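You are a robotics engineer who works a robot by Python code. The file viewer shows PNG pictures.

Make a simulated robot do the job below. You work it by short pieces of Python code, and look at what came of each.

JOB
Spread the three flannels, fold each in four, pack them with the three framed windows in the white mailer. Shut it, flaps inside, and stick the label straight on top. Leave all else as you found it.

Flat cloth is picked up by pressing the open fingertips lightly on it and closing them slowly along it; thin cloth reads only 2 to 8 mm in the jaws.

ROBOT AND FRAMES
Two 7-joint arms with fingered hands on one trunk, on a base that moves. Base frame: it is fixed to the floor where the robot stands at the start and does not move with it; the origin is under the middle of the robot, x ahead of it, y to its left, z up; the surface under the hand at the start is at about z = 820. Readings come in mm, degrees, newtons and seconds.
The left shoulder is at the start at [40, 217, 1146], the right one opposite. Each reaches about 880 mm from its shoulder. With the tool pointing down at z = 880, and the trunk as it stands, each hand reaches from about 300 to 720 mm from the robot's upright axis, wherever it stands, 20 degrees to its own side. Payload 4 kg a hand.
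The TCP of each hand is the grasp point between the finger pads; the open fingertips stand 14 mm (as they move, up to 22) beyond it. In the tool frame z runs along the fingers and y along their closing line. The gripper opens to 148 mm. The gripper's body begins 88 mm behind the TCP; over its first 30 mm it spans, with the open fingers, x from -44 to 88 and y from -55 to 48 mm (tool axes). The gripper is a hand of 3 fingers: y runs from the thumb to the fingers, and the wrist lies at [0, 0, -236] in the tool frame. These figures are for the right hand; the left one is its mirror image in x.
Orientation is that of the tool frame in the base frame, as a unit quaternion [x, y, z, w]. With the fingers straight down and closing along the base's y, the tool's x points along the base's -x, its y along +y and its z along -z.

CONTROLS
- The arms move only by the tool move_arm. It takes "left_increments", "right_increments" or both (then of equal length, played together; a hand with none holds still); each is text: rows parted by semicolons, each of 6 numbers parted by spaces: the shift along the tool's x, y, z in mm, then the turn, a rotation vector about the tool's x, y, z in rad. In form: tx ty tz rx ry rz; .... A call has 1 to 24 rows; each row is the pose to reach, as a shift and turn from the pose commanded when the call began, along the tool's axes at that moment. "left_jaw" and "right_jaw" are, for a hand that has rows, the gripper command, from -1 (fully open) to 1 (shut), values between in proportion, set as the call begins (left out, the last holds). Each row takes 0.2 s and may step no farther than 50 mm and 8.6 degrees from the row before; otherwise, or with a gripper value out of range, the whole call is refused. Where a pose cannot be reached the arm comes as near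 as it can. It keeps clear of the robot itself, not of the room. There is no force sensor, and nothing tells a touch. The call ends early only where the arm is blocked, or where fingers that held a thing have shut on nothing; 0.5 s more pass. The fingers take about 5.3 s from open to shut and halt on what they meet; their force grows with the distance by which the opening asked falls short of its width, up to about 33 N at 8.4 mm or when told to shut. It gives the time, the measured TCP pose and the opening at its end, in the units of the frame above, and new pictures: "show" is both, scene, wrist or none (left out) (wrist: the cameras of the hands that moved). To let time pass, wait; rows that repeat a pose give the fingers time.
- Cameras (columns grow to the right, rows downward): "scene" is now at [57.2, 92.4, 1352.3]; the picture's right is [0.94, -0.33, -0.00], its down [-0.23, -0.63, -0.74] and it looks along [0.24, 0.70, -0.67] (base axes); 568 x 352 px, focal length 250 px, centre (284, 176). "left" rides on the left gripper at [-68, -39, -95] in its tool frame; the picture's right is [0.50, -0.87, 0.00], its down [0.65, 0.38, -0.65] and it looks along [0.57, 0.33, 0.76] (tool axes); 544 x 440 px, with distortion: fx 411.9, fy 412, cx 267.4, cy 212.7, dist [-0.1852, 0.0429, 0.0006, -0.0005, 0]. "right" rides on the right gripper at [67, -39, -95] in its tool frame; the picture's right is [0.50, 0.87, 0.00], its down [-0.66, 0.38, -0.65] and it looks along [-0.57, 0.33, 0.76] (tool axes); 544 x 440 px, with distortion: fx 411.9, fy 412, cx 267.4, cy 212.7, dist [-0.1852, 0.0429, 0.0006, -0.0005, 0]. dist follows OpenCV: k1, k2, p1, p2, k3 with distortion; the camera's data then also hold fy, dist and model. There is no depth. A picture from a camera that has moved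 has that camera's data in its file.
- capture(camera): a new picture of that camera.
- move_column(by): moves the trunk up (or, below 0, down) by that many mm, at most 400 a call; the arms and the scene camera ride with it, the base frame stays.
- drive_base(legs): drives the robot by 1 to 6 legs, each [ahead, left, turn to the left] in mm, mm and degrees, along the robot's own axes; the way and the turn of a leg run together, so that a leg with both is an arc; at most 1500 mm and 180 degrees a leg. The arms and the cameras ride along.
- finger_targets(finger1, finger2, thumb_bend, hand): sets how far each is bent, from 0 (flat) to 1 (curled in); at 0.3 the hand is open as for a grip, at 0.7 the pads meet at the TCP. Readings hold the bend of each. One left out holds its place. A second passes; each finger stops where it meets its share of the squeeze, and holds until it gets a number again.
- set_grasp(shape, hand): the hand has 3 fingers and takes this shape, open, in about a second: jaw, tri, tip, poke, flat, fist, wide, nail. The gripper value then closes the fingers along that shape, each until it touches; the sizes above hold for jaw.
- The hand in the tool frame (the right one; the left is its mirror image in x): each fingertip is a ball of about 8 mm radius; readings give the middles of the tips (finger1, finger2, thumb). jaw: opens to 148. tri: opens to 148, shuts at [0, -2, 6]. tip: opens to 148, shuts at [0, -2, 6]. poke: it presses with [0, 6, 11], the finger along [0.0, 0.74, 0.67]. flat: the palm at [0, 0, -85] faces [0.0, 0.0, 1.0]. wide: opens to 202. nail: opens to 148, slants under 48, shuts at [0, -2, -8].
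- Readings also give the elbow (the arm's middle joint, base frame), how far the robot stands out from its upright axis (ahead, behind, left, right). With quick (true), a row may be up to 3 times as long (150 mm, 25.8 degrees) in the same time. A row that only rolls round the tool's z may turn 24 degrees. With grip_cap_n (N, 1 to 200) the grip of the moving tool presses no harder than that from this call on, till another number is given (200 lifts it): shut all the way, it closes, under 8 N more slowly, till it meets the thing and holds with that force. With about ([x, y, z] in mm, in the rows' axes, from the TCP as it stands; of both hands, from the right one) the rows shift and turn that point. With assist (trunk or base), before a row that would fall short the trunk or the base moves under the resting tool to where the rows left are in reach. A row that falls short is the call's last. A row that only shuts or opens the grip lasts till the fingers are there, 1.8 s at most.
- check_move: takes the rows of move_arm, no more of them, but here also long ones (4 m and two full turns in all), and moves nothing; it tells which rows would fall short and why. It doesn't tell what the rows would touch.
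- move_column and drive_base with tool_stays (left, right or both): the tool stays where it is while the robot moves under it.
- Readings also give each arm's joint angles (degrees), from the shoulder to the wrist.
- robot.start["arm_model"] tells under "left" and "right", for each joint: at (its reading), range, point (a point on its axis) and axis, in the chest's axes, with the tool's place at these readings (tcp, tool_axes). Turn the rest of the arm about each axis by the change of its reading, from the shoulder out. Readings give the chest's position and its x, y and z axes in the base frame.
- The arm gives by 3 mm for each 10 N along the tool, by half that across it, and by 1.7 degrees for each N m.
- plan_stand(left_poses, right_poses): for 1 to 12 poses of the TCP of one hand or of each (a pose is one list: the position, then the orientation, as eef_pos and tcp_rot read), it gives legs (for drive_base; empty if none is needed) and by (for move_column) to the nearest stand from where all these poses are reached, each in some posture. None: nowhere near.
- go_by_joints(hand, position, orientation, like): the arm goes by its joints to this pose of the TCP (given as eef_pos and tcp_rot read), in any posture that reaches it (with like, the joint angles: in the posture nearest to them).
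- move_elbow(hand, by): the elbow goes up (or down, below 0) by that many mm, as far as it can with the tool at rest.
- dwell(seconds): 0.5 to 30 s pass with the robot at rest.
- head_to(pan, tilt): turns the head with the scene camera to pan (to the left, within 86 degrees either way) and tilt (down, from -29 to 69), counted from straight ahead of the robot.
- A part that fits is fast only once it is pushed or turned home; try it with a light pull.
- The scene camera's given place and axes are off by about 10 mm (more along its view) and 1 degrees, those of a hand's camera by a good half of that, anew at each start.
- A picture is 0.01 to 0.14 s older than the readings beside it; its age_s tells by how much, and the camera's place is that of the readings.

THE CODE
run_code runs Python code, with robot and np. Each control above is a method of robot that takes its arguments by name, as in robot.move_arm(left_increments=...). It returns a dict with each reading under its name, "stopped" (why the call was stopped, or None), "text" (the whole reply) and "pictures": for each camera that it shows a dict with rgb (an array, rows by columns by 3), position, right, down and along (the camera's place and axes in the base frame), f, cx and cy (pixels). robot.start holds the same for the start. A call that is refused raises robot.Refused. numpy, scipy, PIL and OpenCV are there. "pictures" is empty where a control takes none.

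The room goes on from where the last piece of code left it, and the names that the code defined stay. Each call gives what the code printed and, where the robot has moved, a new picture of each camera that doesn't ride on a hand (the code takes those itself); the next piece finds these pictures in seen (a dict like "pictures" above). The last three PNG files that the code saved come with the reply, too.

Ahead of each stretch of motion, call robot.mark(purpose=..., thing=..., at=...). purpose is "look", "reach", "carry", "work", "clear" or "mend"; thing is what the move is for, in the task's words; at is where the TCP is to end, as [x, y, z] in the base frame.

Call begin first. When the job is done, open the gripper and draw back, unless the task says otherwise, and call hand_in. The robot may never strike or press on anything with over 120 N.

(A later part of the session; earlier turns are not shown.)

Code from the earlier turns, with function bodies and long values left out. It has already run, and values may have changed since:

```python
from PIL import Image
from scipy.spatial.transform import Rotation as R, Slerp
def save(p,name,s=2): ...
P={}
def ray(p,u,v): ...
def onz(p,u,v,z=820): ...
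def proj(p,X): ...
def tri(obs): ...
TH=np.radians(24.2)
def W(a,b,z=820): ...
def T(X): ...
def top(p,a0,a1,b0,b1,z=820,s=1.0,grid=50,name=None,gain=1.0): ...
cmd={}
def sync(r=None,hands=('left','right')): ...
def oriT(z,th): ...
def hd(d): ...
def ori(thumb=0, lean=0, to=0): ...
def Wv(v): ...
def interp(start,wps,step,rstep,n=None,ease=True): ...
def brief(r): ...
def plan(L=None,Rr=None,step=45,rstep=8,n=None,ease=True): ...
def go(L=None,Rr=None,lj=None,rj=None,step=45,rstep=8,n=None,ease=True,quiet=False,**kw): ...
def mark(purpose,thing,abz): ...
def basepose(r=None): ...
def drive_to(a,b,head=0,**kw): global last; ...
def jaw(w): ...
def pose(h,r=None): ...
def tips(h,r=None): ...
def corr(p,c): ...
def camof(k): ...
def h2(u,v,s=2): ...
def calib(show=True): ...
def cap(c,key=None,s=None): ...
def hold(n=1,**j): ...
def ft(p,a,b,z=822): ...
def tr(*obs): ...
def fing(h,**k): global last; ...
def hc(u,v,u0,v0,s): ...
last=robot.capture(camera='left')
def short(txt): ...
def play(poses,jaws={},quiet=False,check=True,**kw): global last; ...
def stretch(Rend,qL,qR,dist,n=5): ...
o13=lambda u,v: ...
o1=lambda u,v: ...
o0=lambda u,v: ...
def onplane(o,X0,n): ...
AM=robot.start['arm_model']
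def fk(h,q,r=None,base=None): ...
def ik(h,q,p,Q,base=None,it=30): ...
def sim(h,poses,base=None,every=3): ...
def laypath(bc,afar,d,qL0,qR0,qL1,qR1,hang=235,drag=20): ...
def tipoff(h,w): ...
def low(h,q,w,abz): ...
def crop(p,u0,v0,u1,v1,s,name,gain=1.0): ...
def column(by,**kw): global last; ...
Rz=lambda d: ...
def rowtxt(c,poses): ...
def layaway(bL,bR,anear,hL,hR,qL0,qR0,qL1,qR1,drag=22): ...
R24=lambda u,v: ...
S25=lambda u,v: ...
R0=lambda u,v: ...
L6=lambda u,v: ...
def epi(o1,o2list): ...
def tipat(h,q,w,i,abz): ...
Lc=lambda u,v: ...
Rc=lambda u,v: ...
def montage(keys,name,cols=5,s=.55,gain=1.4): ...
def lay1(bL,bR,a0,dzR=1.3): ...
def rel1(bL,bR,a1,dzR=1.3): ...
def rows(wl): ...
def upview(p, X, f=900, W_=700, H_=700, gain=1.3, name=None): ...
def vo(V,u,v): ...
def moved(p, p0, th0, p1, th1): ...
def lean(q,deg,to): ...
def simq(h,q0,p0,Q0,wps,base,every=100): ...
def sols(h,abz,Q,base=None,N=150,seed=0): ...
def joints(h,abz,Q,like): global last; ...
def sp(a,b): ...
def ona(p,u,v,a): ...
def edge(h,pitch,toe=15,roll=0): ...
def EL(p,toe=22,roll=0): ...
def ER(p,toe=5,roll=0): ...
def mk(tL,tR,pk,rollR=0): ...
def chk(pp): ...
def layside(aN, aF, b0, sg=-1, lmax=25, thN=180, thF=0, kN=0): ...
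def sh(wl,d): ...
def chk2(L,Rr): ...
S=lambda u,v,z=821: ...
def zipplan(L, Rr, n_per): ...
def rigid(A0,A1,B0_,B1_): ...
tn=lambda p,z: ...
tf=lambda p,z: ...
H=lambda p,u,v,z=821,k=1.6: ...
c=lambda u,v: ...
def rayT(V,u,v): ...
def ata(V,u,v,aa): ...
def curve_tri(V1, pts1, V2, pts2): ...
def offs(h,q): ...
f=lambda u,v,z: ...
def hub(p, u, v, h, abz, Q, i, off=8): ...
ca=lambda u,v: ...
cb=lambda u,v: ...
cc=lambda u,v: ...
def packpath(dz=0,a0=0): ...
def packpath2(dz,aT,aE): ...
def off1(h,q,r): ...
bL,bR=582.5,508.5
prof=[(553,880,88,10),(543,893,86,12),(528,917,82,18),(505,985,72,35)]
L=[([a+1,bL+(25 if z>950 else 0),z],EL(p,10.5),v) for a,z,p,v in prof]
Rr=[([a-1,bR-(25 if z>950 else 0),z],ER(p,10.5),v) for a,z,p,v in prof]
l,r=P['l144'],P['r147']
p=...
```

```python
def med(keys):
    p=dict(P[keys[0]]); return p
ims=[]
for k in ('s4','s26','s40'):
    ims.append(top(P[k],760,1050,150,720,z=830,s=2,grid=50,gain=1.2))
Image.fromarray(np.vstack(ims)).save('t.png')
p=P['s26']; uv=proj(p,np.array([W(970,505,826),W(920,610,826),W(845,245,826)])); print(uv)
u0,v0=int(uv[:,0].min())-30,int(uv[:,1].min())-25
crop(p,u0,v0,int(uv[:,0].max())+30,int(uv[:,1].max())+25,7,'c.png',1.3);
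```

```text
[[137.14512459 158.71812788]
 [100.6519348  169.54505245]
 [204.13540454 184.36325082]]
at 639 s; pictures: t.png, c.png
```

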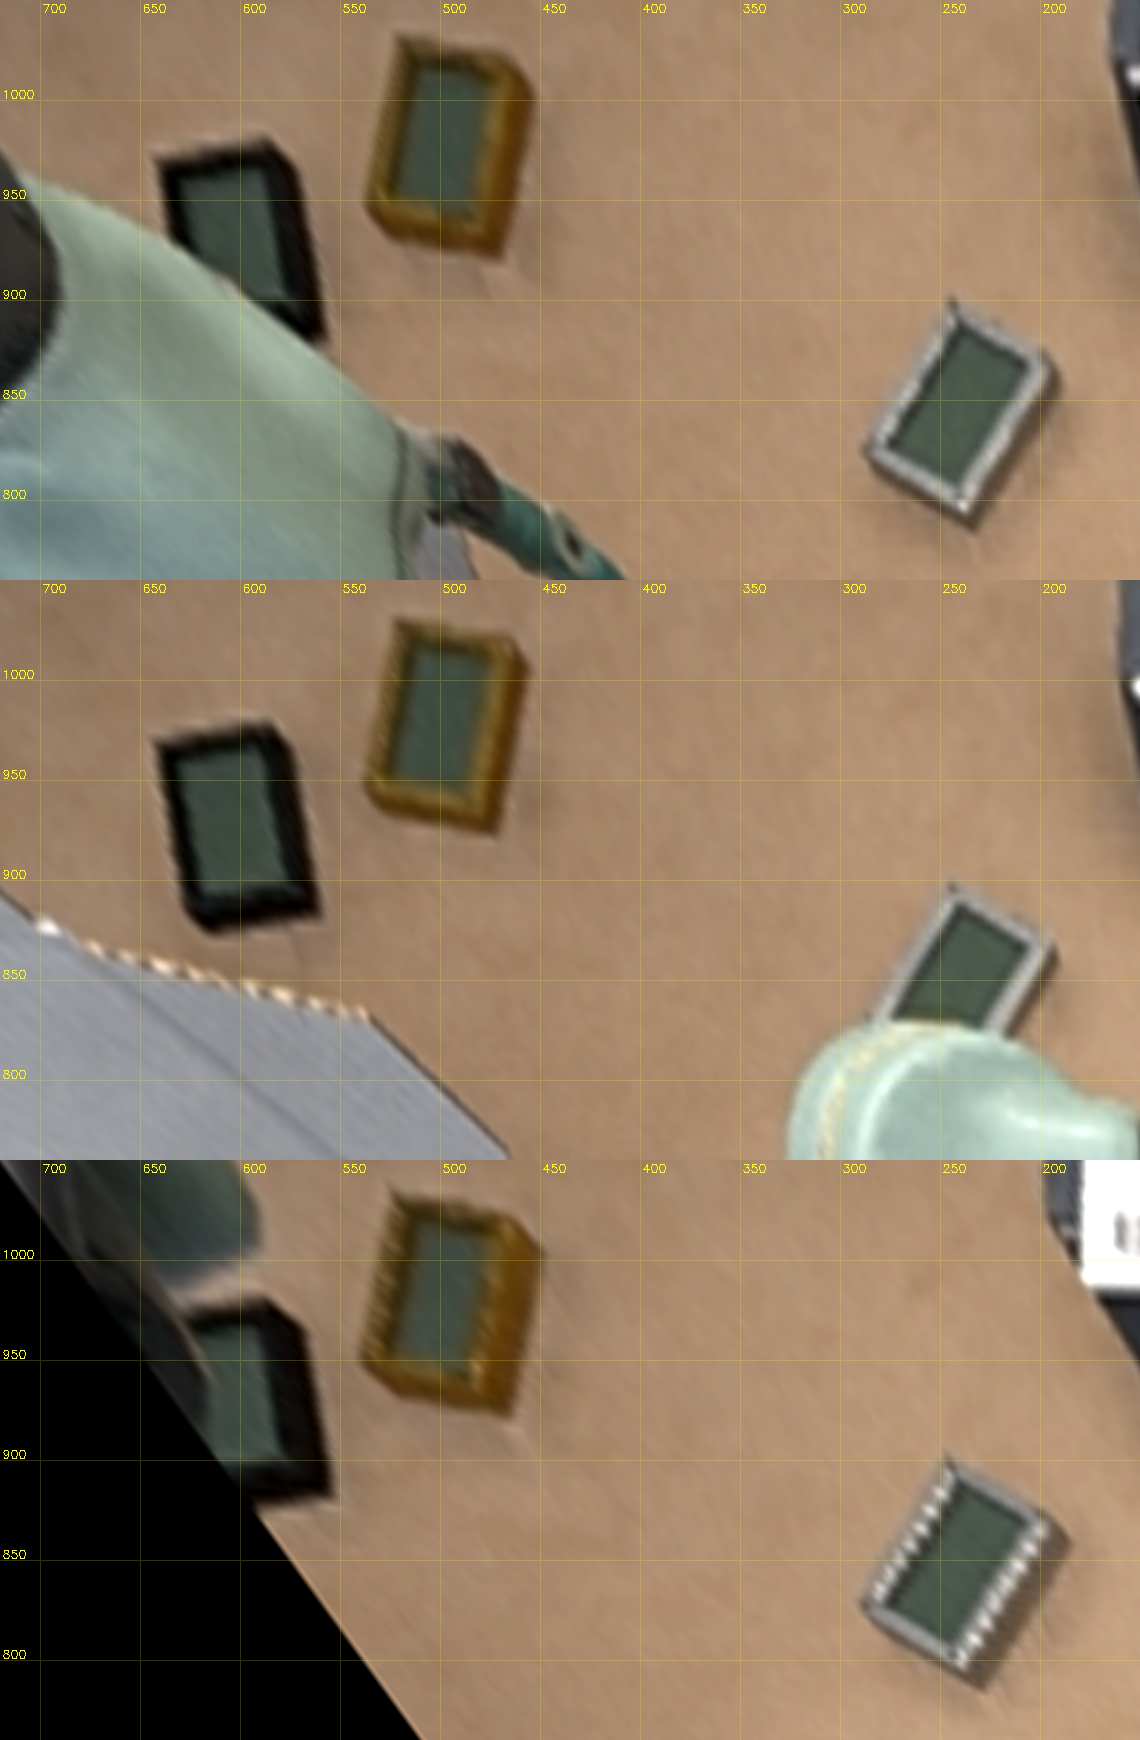

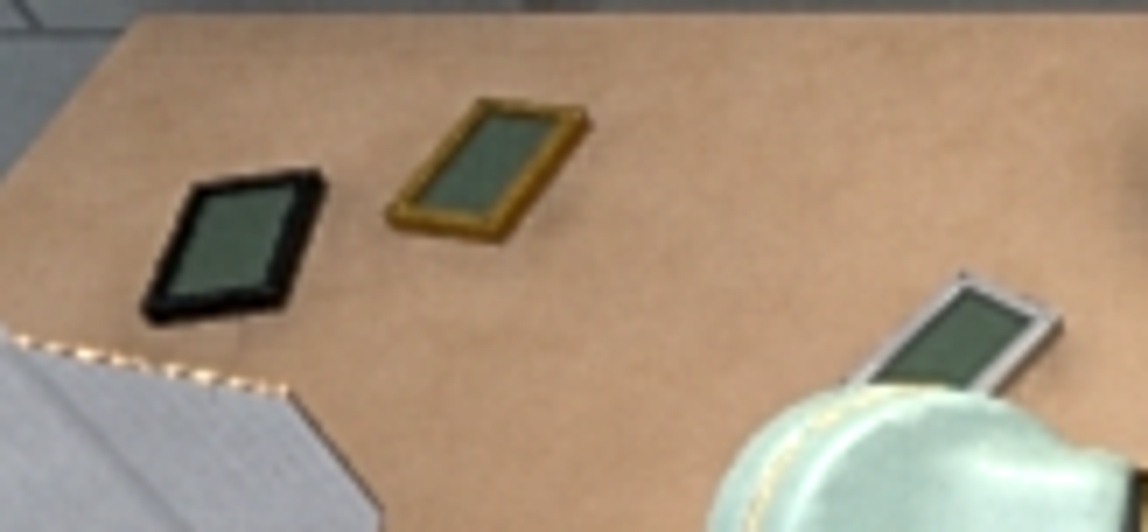

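```python
print(np.array(AM['left']['range']).T); print(np.array(AM['right']['range']).T)
print(np.array(AM['left']['point']).round(), AM['left']['tcp'], AM['left']['at'])
pts=np.array([W(a,b,0) for a,b in [(-300,1000),(0,1100),(100,1300),(400,1300)]])
for k,p in P.items():
    if k[0]=='s' and 'position' in p:
        uv=proj(p,pts); ok=(uv[:,0]>2)&(uv[:,0]<566)&(uv[:,1]>2)&(uv[:,1]<350)
        if ok[:3].any(): print(k,T(p['position']).round(),ok.astype(int),end=' | ')
top(P['s136'],-200,1300,400,1900,z=0,s=.6,grid=100,name='t.png',gain=1.5);
```

```text
[[ -66.  -23. -147.    2. -164. -164. -172.]
 [ 170.  147.  147.  144.  164.  164.  172.]]
[[ -66.  -23. -147.    2. -164. -164. -172.]
 [ 170.  147.  147.  144.  164.  164.  172.]]
[[ 35. 144.   1.]
 [ 35. 214.   2.]
 [ 62. 320.  -2.]
 [152. 561.   1.]
 [239. 546.  32.]
 [394. 459.  95.]
 [395. 459.  40.]] [396.3, 459.7, -140.5] [82.55, 75.72, -63.3, 104.95, -141.11, 140.45, -114.99]
s0 [  90.   67. 1352.] [1 1 1 1] |
at 639 s; pictures: t.png
```

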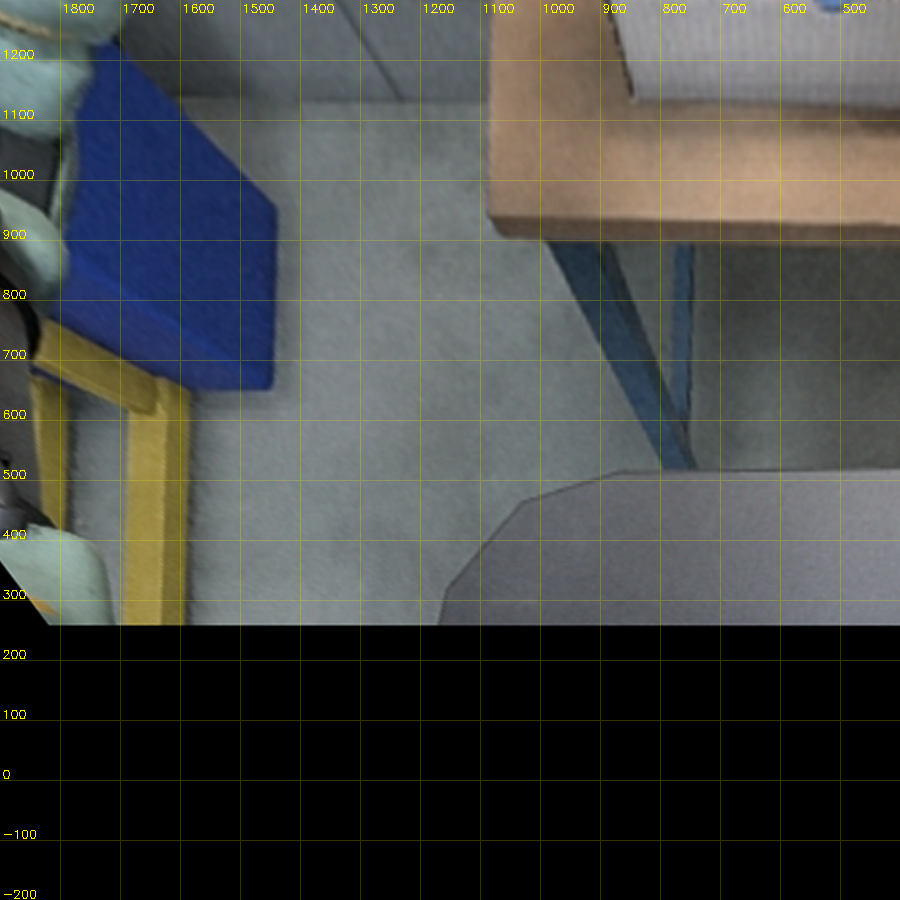

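```python
save(P['s0'],'s.png',2)
top(P['s0'],-500,1300,400,2000,z=0,s=.55,grid=100,name='t.png',gain=1.5);
```

```text
at 639 s; pictures: s.png, t.png
```

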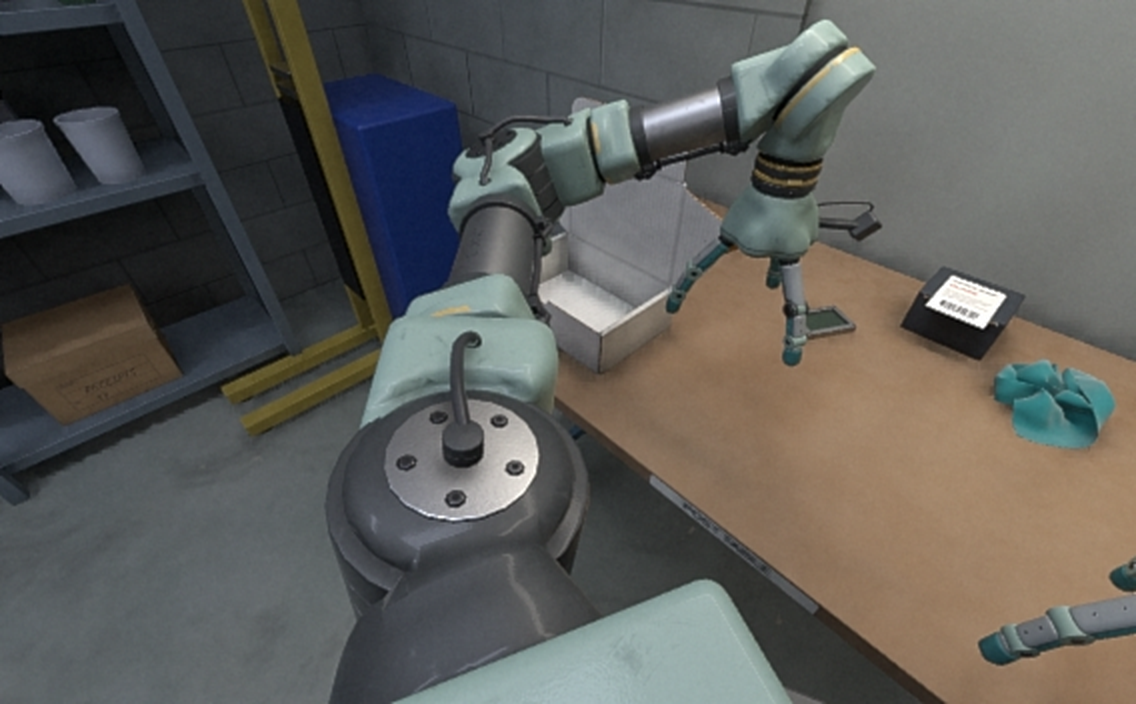

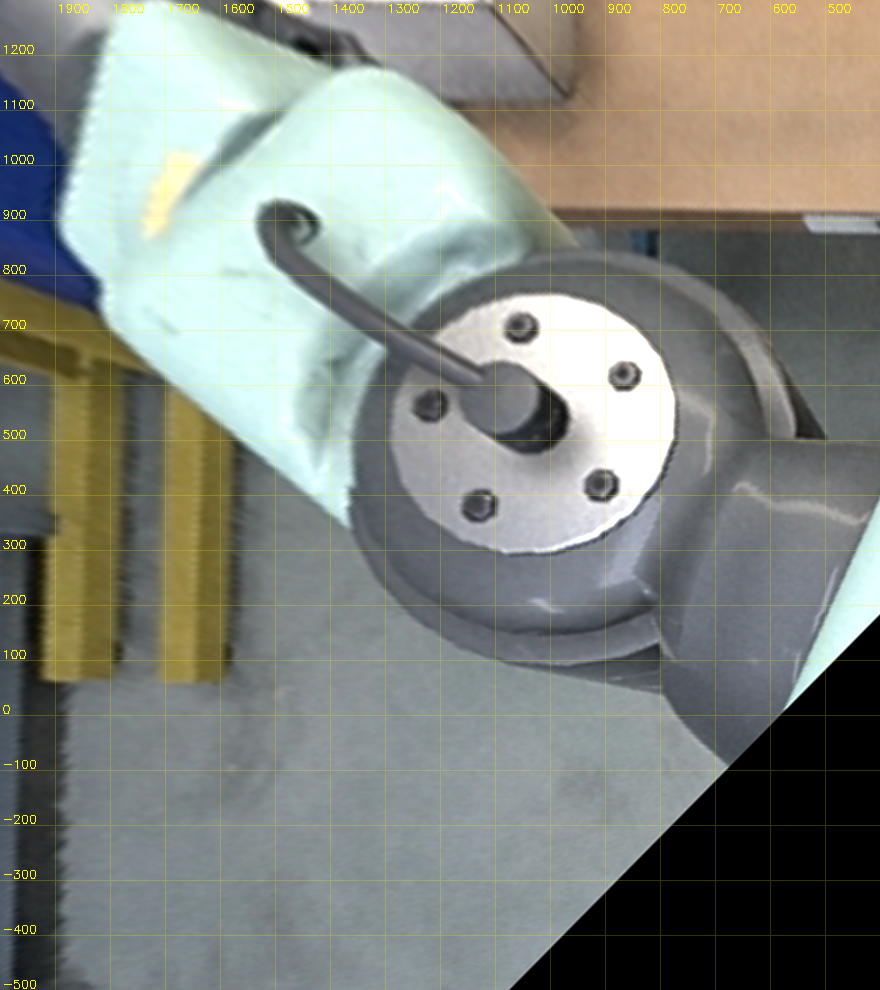

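```python
def stand_r(a,b,head,dz=0,r=None):
    # a fake reading with the base at another stand
    r=dict(r or last); x,y,h=r['robot x, y, heading']; Rz=R.from_euler('z',np.degrees(TH)+head-h,degrees=True)
    o=np.array([x,y,0]); n=W(a,b,0)
    r['chest position']=Rz.apply(np.array(r['chest position'])-o)+n+[0,0,dz]
    r['chest axes']=Rz.apply(np.array(r['chest axes']))
    r['xf']=(Rz,o,n+[0,0,dz]); return r
def to_now(st,abz,Q):
    Rz,o,n=st['xf']; return T(Rz.inv().apply(Wv(abz)-n)+o),Rz.inv()*Q
def ikr(h,q,p,Q,r,it=40):
    q=np.array(q,float);rg=np.array(AM[h]['range'])
    for _ in range(it):
        x,X,pts,ax=fk(h,q,r); e=np.concatenate([p-x,200*(Q*X.inv()).as_rotvec()])
        if np.linalg.norm(e)<.3: break
        J=np.vstack([np.cross(ax,x-pts).T,200*ax.T])
        dq=np.degrees(J.T@np.linalg.solve(J@J.T+25*np.eye(6),e)); dq*=min(1,10/np.abs(dq).max())
        q=np.clip(q+dq,rg[:,0],rg[:,1])
    return q,np.linalg.norm(e)
def simr(h,q,wl,r,show=True):
    x,X,_,_=fk(h,q,r); c=(x,X)
    for w in wl:
        ww=[(Wv(w[0]),w[1])]; n=max(1,interp(c,ww,30,8,None,False))
        for p,Q in interp(c,ww,30,8,n,False): q,e=ikr(h,q,p,Q,r)
        c=(p,Q); pts=fk(h,q,r)[2]
        if show: print(h[0],T(p).round(),'q',q.round().astype(int),'e%.0f'%e,'sh',T(pts[1]).round(),'elb',T(pts[3]).round(),'wr',T(pts[5]).round())
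    return q
S_pick=stand_r(500,1060,-90); S_place=stand_r(110,1130,-90)
ret=to_now(S_pick,[970,810,960],ori(0)); print(ret[0])
q=simr('left',last['left_joint angles'],[([430,760,990],EL(80,5)),ret],last)
print('pick'); q2=simr('left',q,[([984,600,930],ori(-10)),([975,503,835],ori(-10)),([975,503,900],ori(-10)),([970,810,960],ori(0))],S_pick)
q3=simr('left',q,[([930,610,930],ori(10)),([925,605,835],ori(10))],S_pick)
print('place'); simr('left',q2,[([580,700,960],ori(0)),([585,588,940],ori(0)),([585,588,858],ori(0))],S_place);
```

```text
[ 223.01406959 1025.79536471  960.        ]
l [430. 760. 990.] q [  85   47  -67  120  133 -125   24] e0 sh [  17.  768. 1142.] elb [ 282. 1021. 1129.] wr [ 389.  781. 1221.]
l [ 223. 1026.  960.] q [  73  103  -65  130  137 -116  -23] e0 sh [  17.  768. 1142.] elb [ -35. 1130. 1170.] wr [ 223. 1026. 1196.]
pick
l [984. 600. 930.] q [  74   69  -63   91  130 -127  -35] e0 sh [ 716. 1020. 1142.] elb [1047.  867. 1112.] wr [ 984.  600. 1166.]
l [975. 503. 835.] q [  67   51  -58   63  110 -116  -54] e0 sh [ 716. 1020. 1142.] elb [ 981.  782. 1058.] wr [ 975.  503. 1071.]
l [975. 503. 900.] q [  74   52  -60   64  118 -126  -47] e0 sh [ 716. 1020. 1142.] elb [ 986.  778. 1090.] wr [ 975.  503. 1136.]
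l [970. 810. 960.] q [  71  103  -63  130  137 -115  -23] e0 sh [ 716. 1020. 1142.] elb [1078. 1067. 1173.] wr [ 970.  810. 1196.]
l [930. 610. 930.] q [  74   68  -63  100  132 -128   -4] e0 sh [ 716. 1020. 1142.] elb [1043.  859. 1109.] wr [ 930.  610. 1166.]
l [925. 605. 835.] q [  59   65  -60   98  115 -113  -13] e0 sh [ 716. 1020. 1142.] elb [1037.  861. 1064.] wr [ 925.  605. 1071.]
place
l [580. 700. 960.] q [  74   72  -59   99  138 -135  -15] e0 sh [ 326. 1090. 1142.] elb [ 665.  955. 1119.] wr [ 580.  700. 1196.]
l [585. 588. 940.] q [  75   54  -55   69  126 -138  -27] e0 sh [ 326. 1090. 1142.] elb [ 604.  856. 1099.] wr [ 585.  588. 1176.]
l [585. 588. 858.] q [  63   52  -49   69  113 -126  -37] e0 sh [ 326. 1090. 1142.] elb [ 599.  864. 1051.] wr [ 585.  588. 1094.]
at 639 s; pictures: none, as the robot has not moved
```

```python
PK=(420,1075,-100); PL=(60,1130,-100)
S_pick=stand_r(*PK); S_place=stand_r(*PL)
ret=to_now(S_pick,[910,825,950],ori(5)); print(ret[0])
wl=[([440,760,990],EL(82,4)),([330,960,975],None),ret]; wl=[([440,760,990],EL(82,4)),ret]
q=simr('left',last['left_joint angles'],wl,last)
print('pick'); q2=simr('left',q,[([930,700,930],ori(10)),([938,608,900],ori(10)),([938,608,836],ori(10)),([938,608,880],ori(10)),([910,825,950],ori(5))],S_pick)
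q3=simr('left',q,[([960,650,930],ori(-10)),([988,500,900],ori(-10)),([988,500,836],ori(-10))],S_pick)
print('place'); simr('left',q2,[([570,700,950],ori(0)),([585,588,930],ori(0)),([585,588,858],ori(0)),([585,510,858],ori(0))],S_place);
print(robot.check_move(left_increments=rowtxt(cmd['left'],rows(wl+[to_now(S_pick,[938,608,836],ori(10)),to_now(S_pick,[988,500,836],ori(-10))])))['text'])
# left flap extent
p=P['s136']; crop(p,200,30,370,200,5,'c.png',1.2);
for k in ('s138','s137'):
    print([ona(P[k],u,v,668) for u,v in [(233,118)]])
```

```text
[ 133.26026172 1080.36014808  950.        ]
l [440. 760. 990.] q [  86   46  -68  116  135 -127   23] e0 sh [  17.  768. 1142.] elb [ 289. 1013. 1133.] wr [ 407.  776. 1223.]
l [ 133. 1080.  950.] q [  81  121  -77  130  134 -112  -28] e0 sh [  17.  768. 1142.] elb [-145. 1095. 1174.] wr [ 133. 1080. 1186.]
pick
l [930. 700. 930.] q [  79  101  -77  109  129 -112  -25] e0 sh [ 625.  998. 1142.] elb [ 990.  973. 1157.] wr [ 930.  700. 1166.]
l [938. 608. 900.] q [  78   87  -79   90  124 -109  -31] e0 sh [ 625.  998. 1142.] elb [ 974.  885. 1138.] wr [ 938.  608. 1136.]
l [938. 608. 836.] q [ 72  86 -83  89 117 -94 -38] e0 sh [ 625.  998. 1142.] elb [ 972.  880. 1128.] wr [ 938.  608. 1072.]
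l [938. 608. 880.] q [  76   87  -80   90  122 -104  -34] e0 sh [ 625.  998. 1142.] elb [ 974.  884. 1135.] wr [ 938.  608. 1116.]
l [910. 825. 950.] q [  79  121  -75  130  133 -109  -30] e0 sh [ 625.  998. 1142.] elb [ 976. 1096. 1182.] wr [ 910.  825. 1186.]
l [960. 650. 930.] q [  83   94  -80   95  129 -115  -51] e0 sh [ 625.  998. 1142.] elb [ 985.  928. 1147.] wr [ 960.  650. 1166.]
l [988. 500. 900.] q [  83   66  -78   46  121 -113  -73] e0 sh [ 625.  998. 1142.] elb [ 911.  768. 1128.] wr [ 988.  500. 1136.]
l [988. 500. 836.] q [  75   64  -78   44  118 -102  -80] e0 sh [ 625.  998. 1142.] elb [ 905.  765. 1101.] wr [ 988.  500. 1072.]
place
l [570. 700. 950.] q [  75   92  -68   99  133 -120  -32] e0 sh [ 265. 1053. 1142.] elb [ 623.  972. 1150.] wr [ 570.  700. 1186.]
l [585. 588. 930.] q [  77   73  -66   70  125 -123  -42] e0 sh [ 265. 1053. 1142.] elb [ 579.  864. 1125.] wr [ 585.  588. 1166.]
l [585. 588. 858.] q [  67   73  -66   69  118 -108  -50] e0 sh [ 265. 1053. 1142.] elb [ 578.  867. 1101.] wr [ 585.  588. 1094.]
l [585. 510. 858.] q [  76   54  -64   35  110 -111  -65] e0 sh [ 265. 1053. 1142.] elb [ 502.  777. 1097.] wr [ 585.  510. 1094.]
every row is in reach
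left fingertips at the last pose, as now bent (base frame): [[-106.0, 1283.0, 830.0], [-82.0, 1290.0, 830.0], [-118.0, 1327.0, 830.0]]
[array([668.        , 698.67995683, 937.39641488])]
[array([668.        , 698.6203487 , 936.87157259])]
at 639 s; pictures: scene, c.png
```

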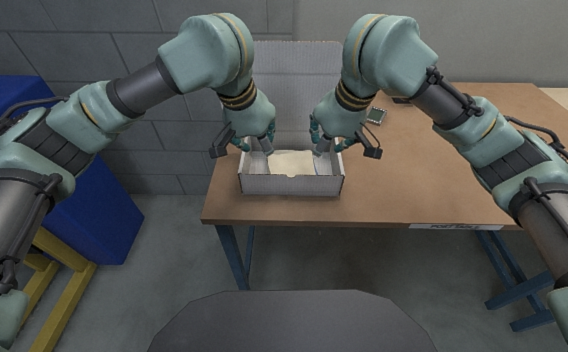

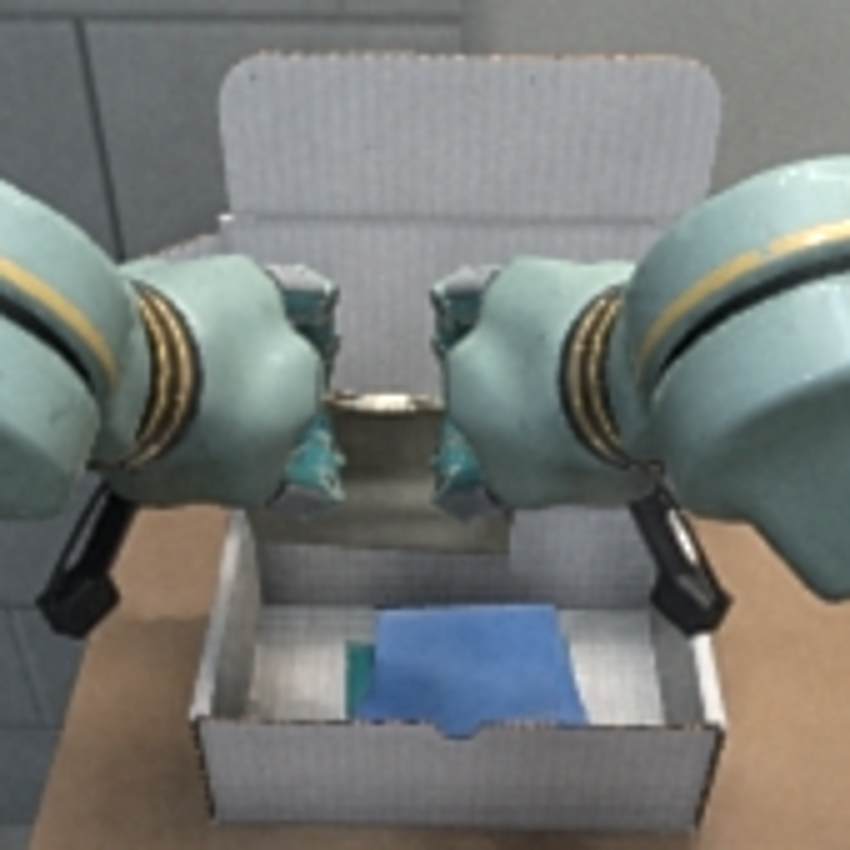

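```python
mark('reach','black framed window',(938,608,836))
wl=[([450,740,992],EL(80,6)),([375,890,985],None),([270,1010,968],None),ret]
# blend the orientation along the way
s_=Slerp([0,1],R.concatenate([cmd['left'][1],ret[1]]))
wl=[(w[0],s_(t)) for w,t in zip(wl,(.25,.5,.75,1))]
go(wl,lj=jaw(99))
print(last['left_shape'],last['left_fingertips'],last['stands out'])
drive_to(70,1125,head=-100)
last=robot.head_to(pan=55,tilt=36)
cap('scene','s139',2)
```

```text
t=642.6 stop=None
 l abz=[ 132.6 1080.9  949.8] err=[-0.6  0.6 -0.2] z=[-0. -0. -1.] th=[-0.27  0.96 -0.  ] w=98.0 bend=[0.43, 0.43, 0.44] j=[  76  122  -73  131  133 -107  -31] elb=[-150. 1094. 1190.]
 r abz=[503.7 485.  985.1] err=[-0.3  1.5  0.1] z=[ 0.3   0.18 -0.94] th=[ 0.06 -0.98 -0.18] w=28.6 bend=[0.69, 0.64, 0.53] j=[  74   25  -54  110  120 -136   32] elb=[ 358.  211. 1064.]
jaw [[-50.1, 29.1, 5.9], [48.8, 29.0, 6.1], [-0.7, -57.4, 5.8]] [570.0, 280.0, 610.0, 420.0]
t=647.4 stop=None
 l abz=[558.9 869.1 950. ] err=[0. 0. 0.] z=[-0.  0. -1.] th=[ 1.   0.1 -0. ] w=98.0 bend=[0.43, 0.43, 0.44] j=[  76  122  -73  131  133 -107  -31] elb=[ 622. 1145. 1190.]
 r abz=[-93.  607.9 984.6] err=[0. 0. 0.] z=[ 0.13 -0.33 -0.94] th=[-0.98  0.12 -0.18] w=28.6 bend=[0.69, 0.64, 0.53] j=[  74   25  -54  110  120 -136   32] elb=[-337.  800. 1064.]
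(array([  65.76295596, 1111.63237341]), -99.0) [570.0, 280.0, 610.0, 420.0]
at 649 s; pictures: scene, scene.png
```

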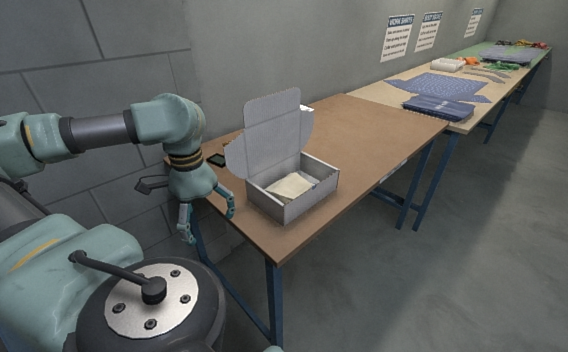

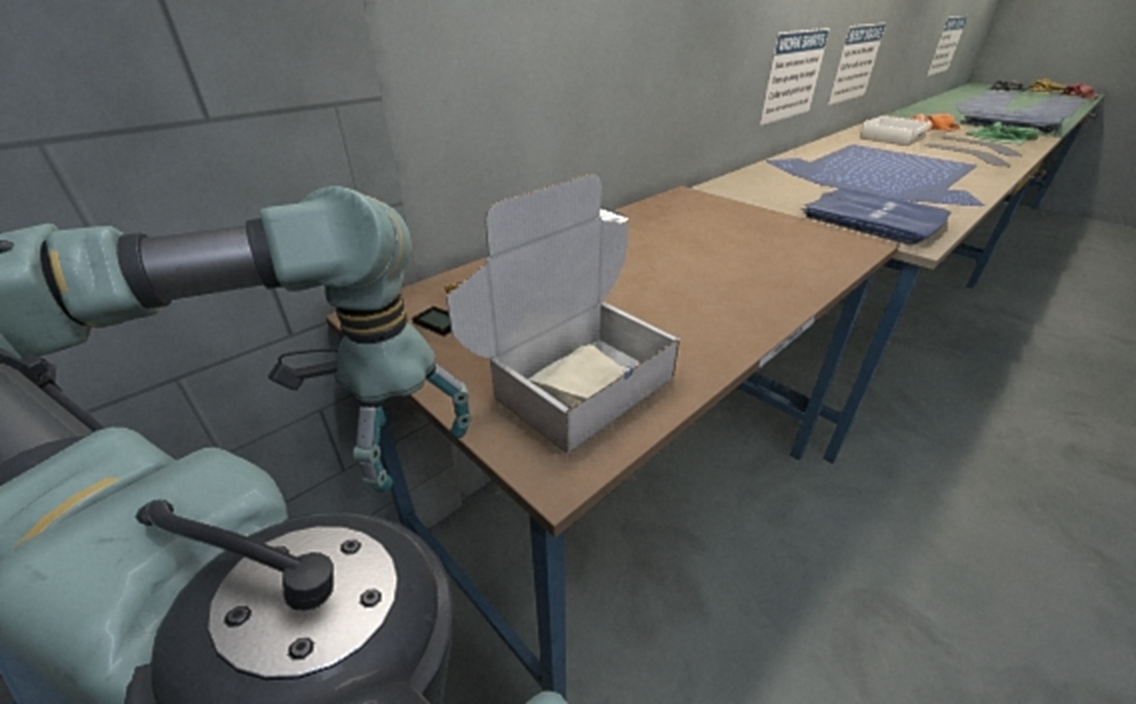

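```python
p=P['s139']
crop(p,200,75,360,235,6,'c.png',1.25)
print('flap tip',ona(p,448/2,297/2,670),ona(p,452/2,330/2,670),ona(p,488/2,262/2,670))
print('table corner',T(onz(p,554/2,528/2,820)),T(onz(p,330/2,316/2,820)))
for z in (100,150,200): print('bar',T(onz(p,420/2,535/2,z)).round(),T(onz(p,535/2,680/2,z)).round())
print('leg foot rear',T(onz(p,412/2,545/2,0)).round())
```

```text
flap tip [ 670.          722.04246321 1025.77293745] [670.         724.51605351 974.27280373] [ 670.          651.86720044 1052.33082305]
table corner [420.78399413 771.92803527 820.        ] [1103.76872034  750.46137235  820.        ]
bar [1047.  725.  100.] [540. 741. 100.]
bar [1011.  736.  150.] [524. 752. 150.]
bar [975. 748. 200.] [508. 763. 200.]
leg foot rear [1106.  737.    0.]
at 649 s; pictures: c.png
```

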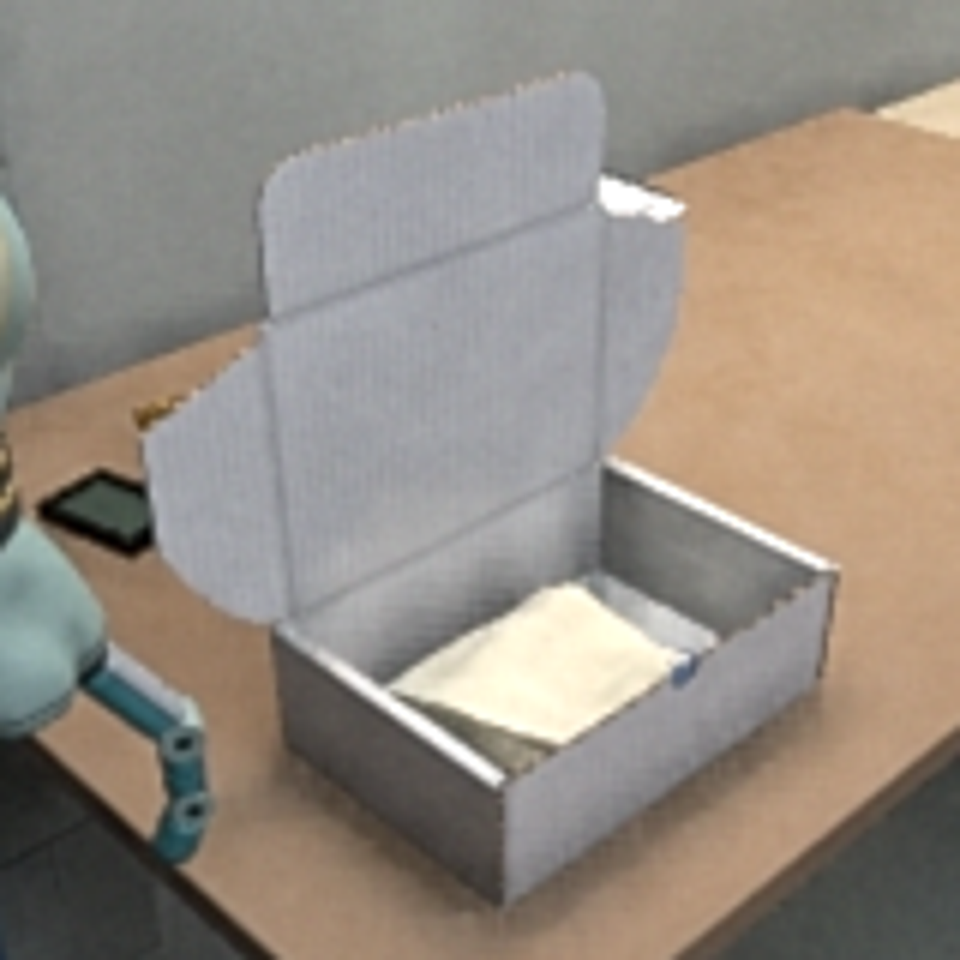

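```python
drive_to(420,1078,head=-100)
p=cap('scene','s140',2); cap('left','l145',1.5)
```

```text
t=652.2 stop=None
 l abz=[896.9 828.1 950.1] err=[0. 0. 0.] z=[-0. -0. -1.] th=[ 1.    0.08 -0.  ] w=98.0 bend=[0.43, 0.43, 0.44] j=[  76  122  -73  131  133 -107  -31] elb=[ 965. 1102. 1190.]
 r abz=[240.8 578.3 985.1] err=[0. 0. 0.] z=[ 0.12 -0.33 -0.94] th=[-0.98  0.14 -0.18] w=28.6 bend=[0.69, 0.64, 0.53] j=[  74   25  -54  110  120 -136   32] elb=[   0.  774. 1064.]
(array([ 408.79178785, 1082.56227728]), -100.0) [570.0, 280.0, 610.0, 420.0]
at 652 s; pictures: scene, scene.png, left.png
```

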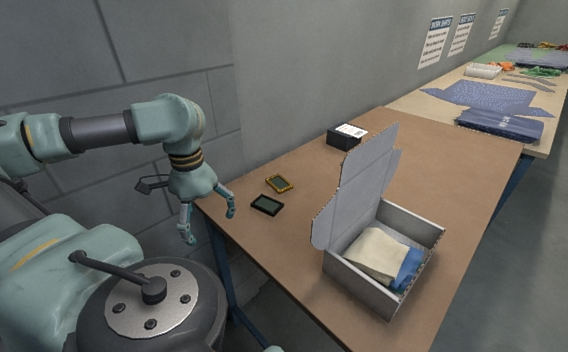

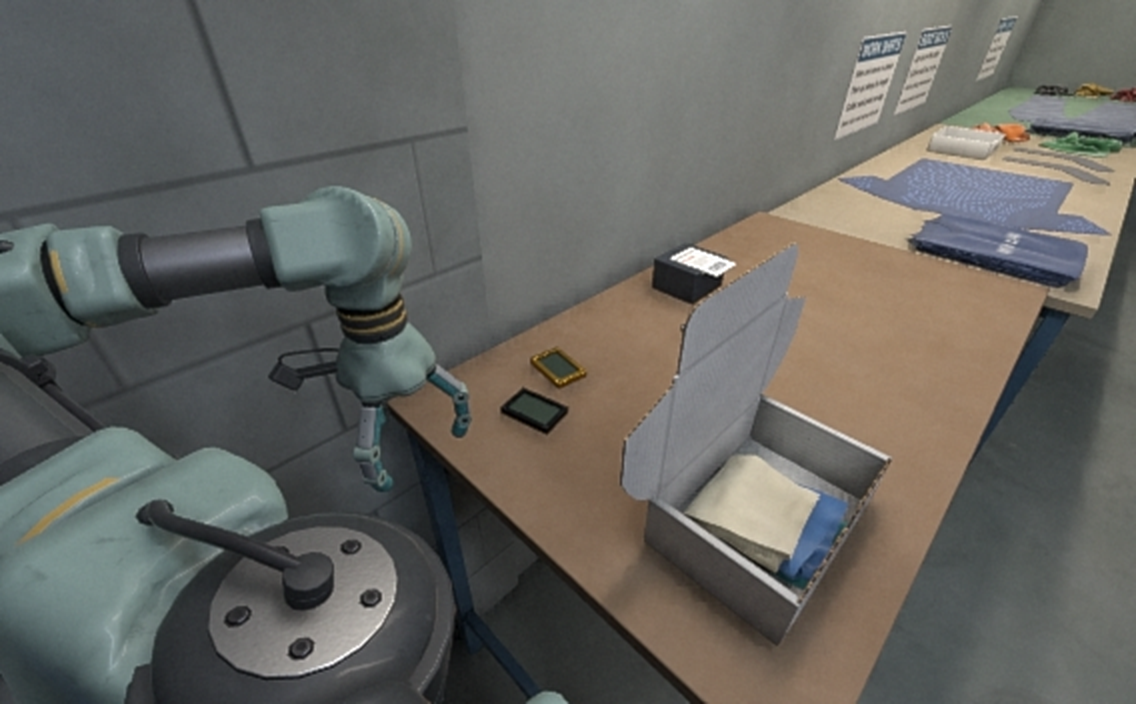

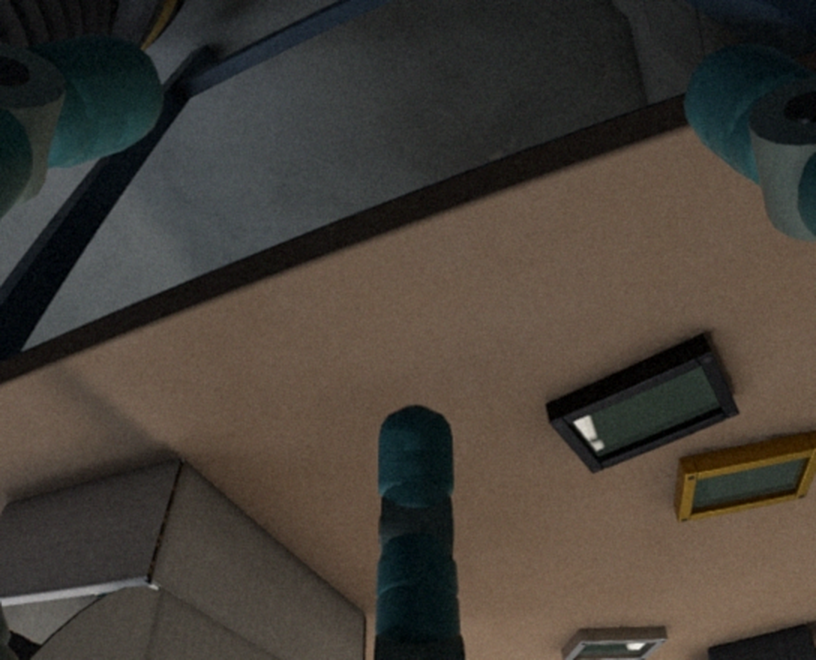

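```python
l=P['l145']
crop(l,350,210,544,360,5,'c.png',2.0)
a=top(P['s140'],860,1050,440,670,z=832,s=3,grid=20,gain=1.3); b=top(l,860,1050,440,670,z=832,s=3,grid=20,gain=2)
Image.fromarray(np.hstack([a,b])).save('t.png')
```

```text
at 652 s; pictures: c.png, t.png
```

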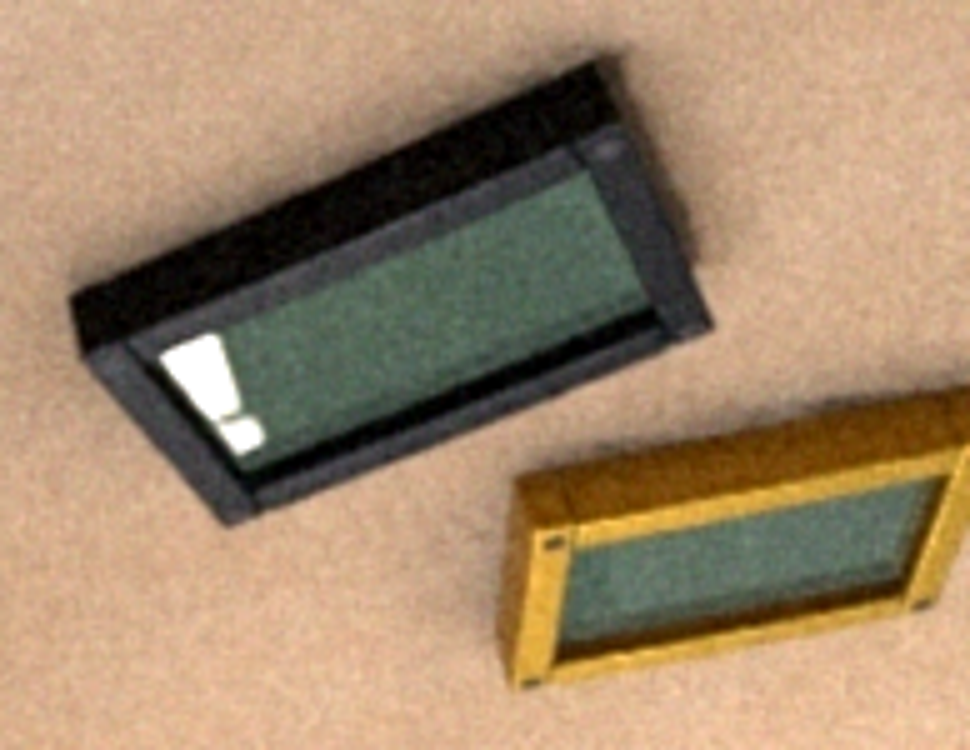

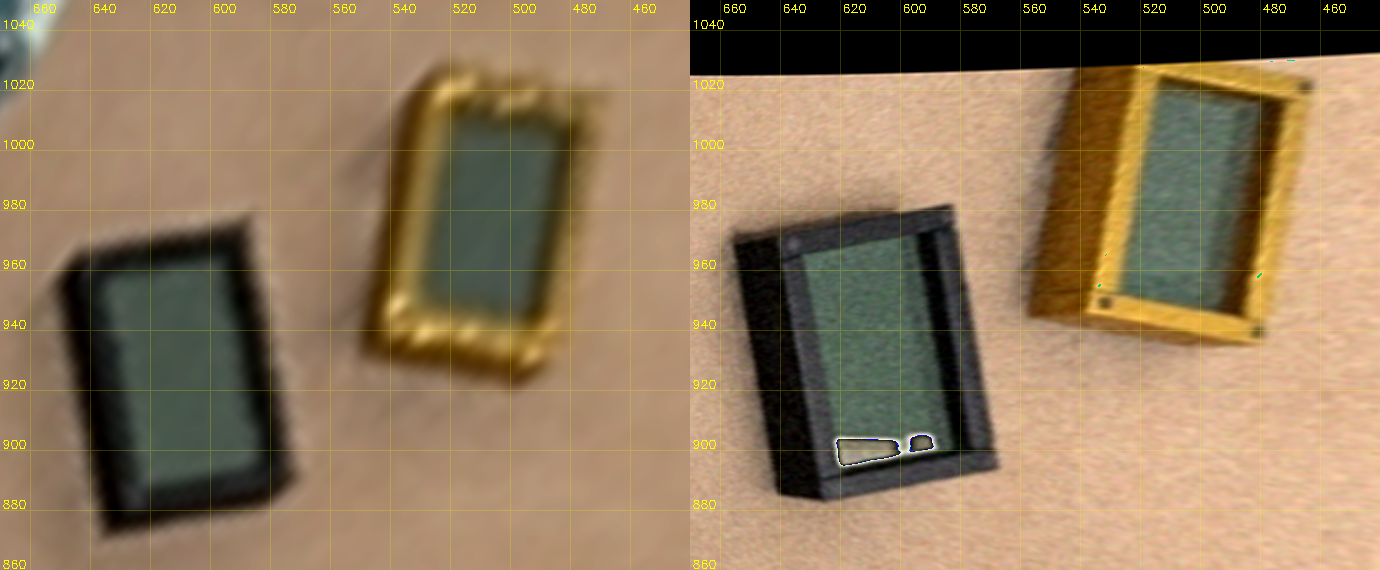

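```python
go([([925,700,935],ori(8)),([938,606,895],ori(10),35)])
l=cap('left','l146',1.5)
top(l,860,1050,440,670,z=832,s=4,grid=10,gain=2,name='t.png');
```

```text
t=654.1 stop=None
 l abz=[938.7 605.8 894.1] err=[ 0.7 -0.2 -0.9] z=[-0.  0. -1.] th=[ 0.99  0.17 -0.  ] w=98.0 bend=[0.43, 0.43, 0.44] j=[  70   86  -70   88  124 -110  -33] elb=[ 963.  887. 1133.]
 r abz=[241.2 578.5 985.2] err=[0.4 0.2 0.1] z=[ 0.12 -0.33 -0.94] th=[-0.98  0.14 -0.18] w=28.6 bend=[0.69, 0.64, 0.53] j=[  74   25  -54  110  120 -136   33] elb=[  -1.  774. 1065.]
at 654 s; pictures: scene, left.png, t.png
```

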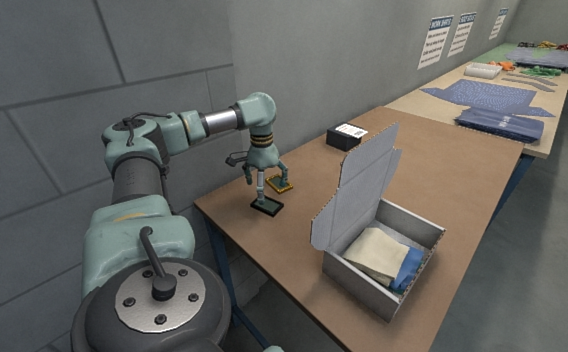

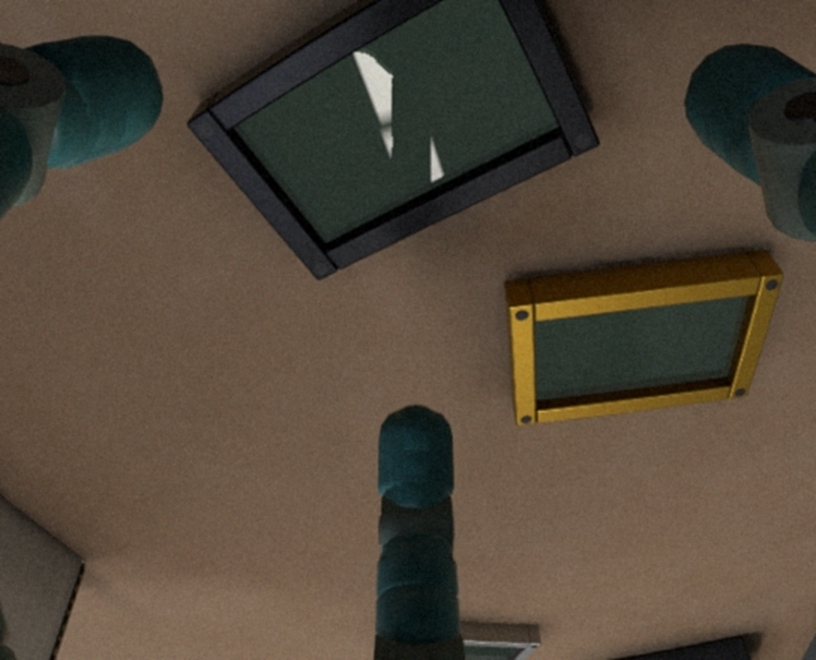

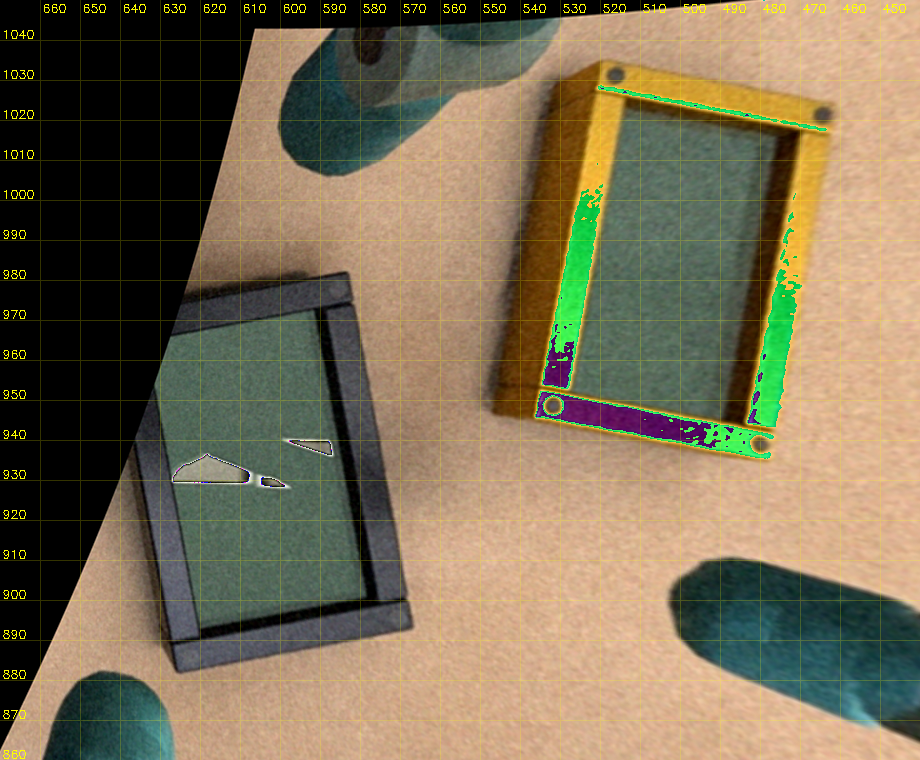

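```python
go([([939,605.7,850],ori(10.3),22),([939,605.7,836],None,9)])
hold(1,lj=jaw(40),grip_cap_n=10)
print(last['left_fingertips'], T(tips('left')[0]).round(1),T(tips('left')[1]).round(1),T(tips('left')[2]).round(1))
l=cap('left','l147',1.5)
```

```text
t=655.4 stop=None
 l abz=[939.  605.9 835.6] err=[ 0.   0.2 -0.4] z=[-0.  0. -1.] th=[ 0.98  0.18 -0.  ] w=98.0 bend=[0.43, 0.43, 0.44] j=[ 63  86 -72  87 118 -96 -39] elb=[ 962.  883. 1123.]
 r abz=[241.3 578.2 985.1] err=[ 0.5 -0.1  0. ] z=[ 0.12 -0.33 -0.94] th=[-0.98  0.13 -0.17] w=28.6 bend=[0.69, 0.64, 0.53] j=[  74   25  -54  110  120 -136   33] elb=[  -1.  774. 1065.]
t=657.0 stop=None
 l abz=[938.9 605.5 835.4] err=[-0.1 -0.2 -0.6] z=[-0.  0. -1.] th=[ 0.98  0.18 -0.  ] w=65.3 bend=[0.52, 0.53, 0.52] j=[ 63  86 -72  87 118 -96 -40] elb=[ 962.  883. 1122.]
 r abz=[241.2 578.1 985.1] err=[ 0.4 -0.2  0. ] z=[ 0.12 -0.33 -0.94] th=[-0.98  0.14 -0.18] w=28.6 bend=[0.69, 0.64, 0.53] j=[  74   25  -54  110  120 -136   33] elb=[  -1.  774. 1065.]
[[-35.5, 20.0, 5.6], [35.4, 19.2, 6.0], [0.6, -40.2, 6.5]] [912.9 636.9 830. ] [926.3 567.3 829.3] [978.6 612.1 828.8]
at 657 s; pictures: scene, left.png
```

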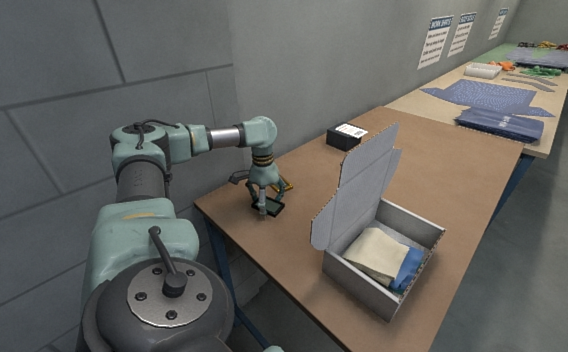

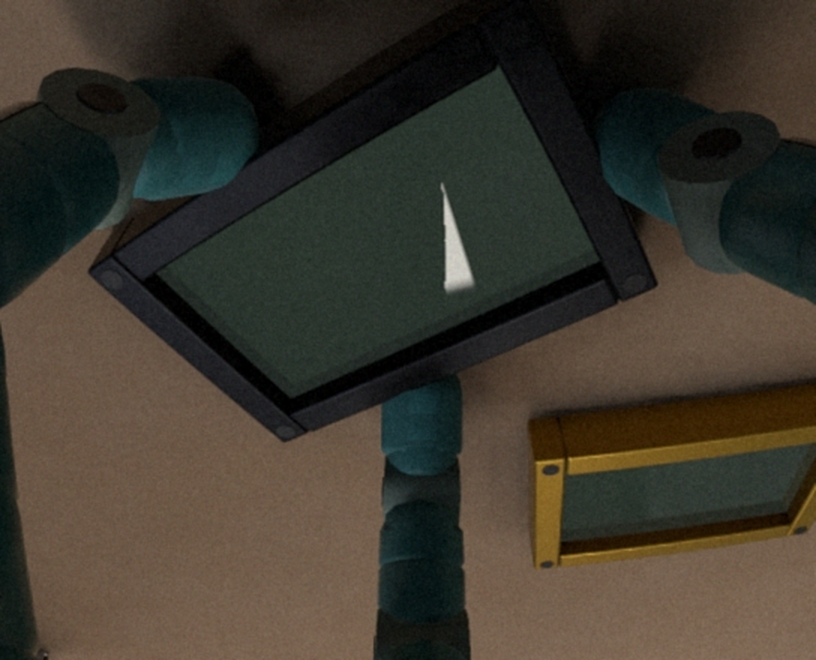

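```python
mark('carry','black framed window',(590,590,860))
go([([939,606,862],None,12),([932,660,915],ori(8),30),([900,826,950],ori(3),40)])
print(last['left_fingertips'])
l=cap('left','l148',1.5)
```

```text
t=659.8 stop=None
 l abz=[900.3 825.6 949.8] err=[ 0.3 -0.4 -0.2] z=[-0.  0. -1.] th=[ 1.    0.05 -0.  ] w=65.0 bend=[0.52, 0.53, 0.52] j=[  73  122  -72  130  132 -105  -34] elb=[ 964. 1101. 1199.]
 r abz=[241.5 577.8 984.9] err=[ 0.6 -0.5 -0.2] z=[ 0.12 -0.33 -0.94] th=[-0.98  0.13 -0.17] w=28.6 bend=[0.69, 0.64, 0.53] j=[  74   25  -54  110  120 -136   32] elb=[   0.  774. 1064.]
[[-35.5, 20.0, 5.6], [35.4, 19.2, 6.0], [0.4, -39.9, 4.8]]
at 660 s; pictures: scene, left.png
```

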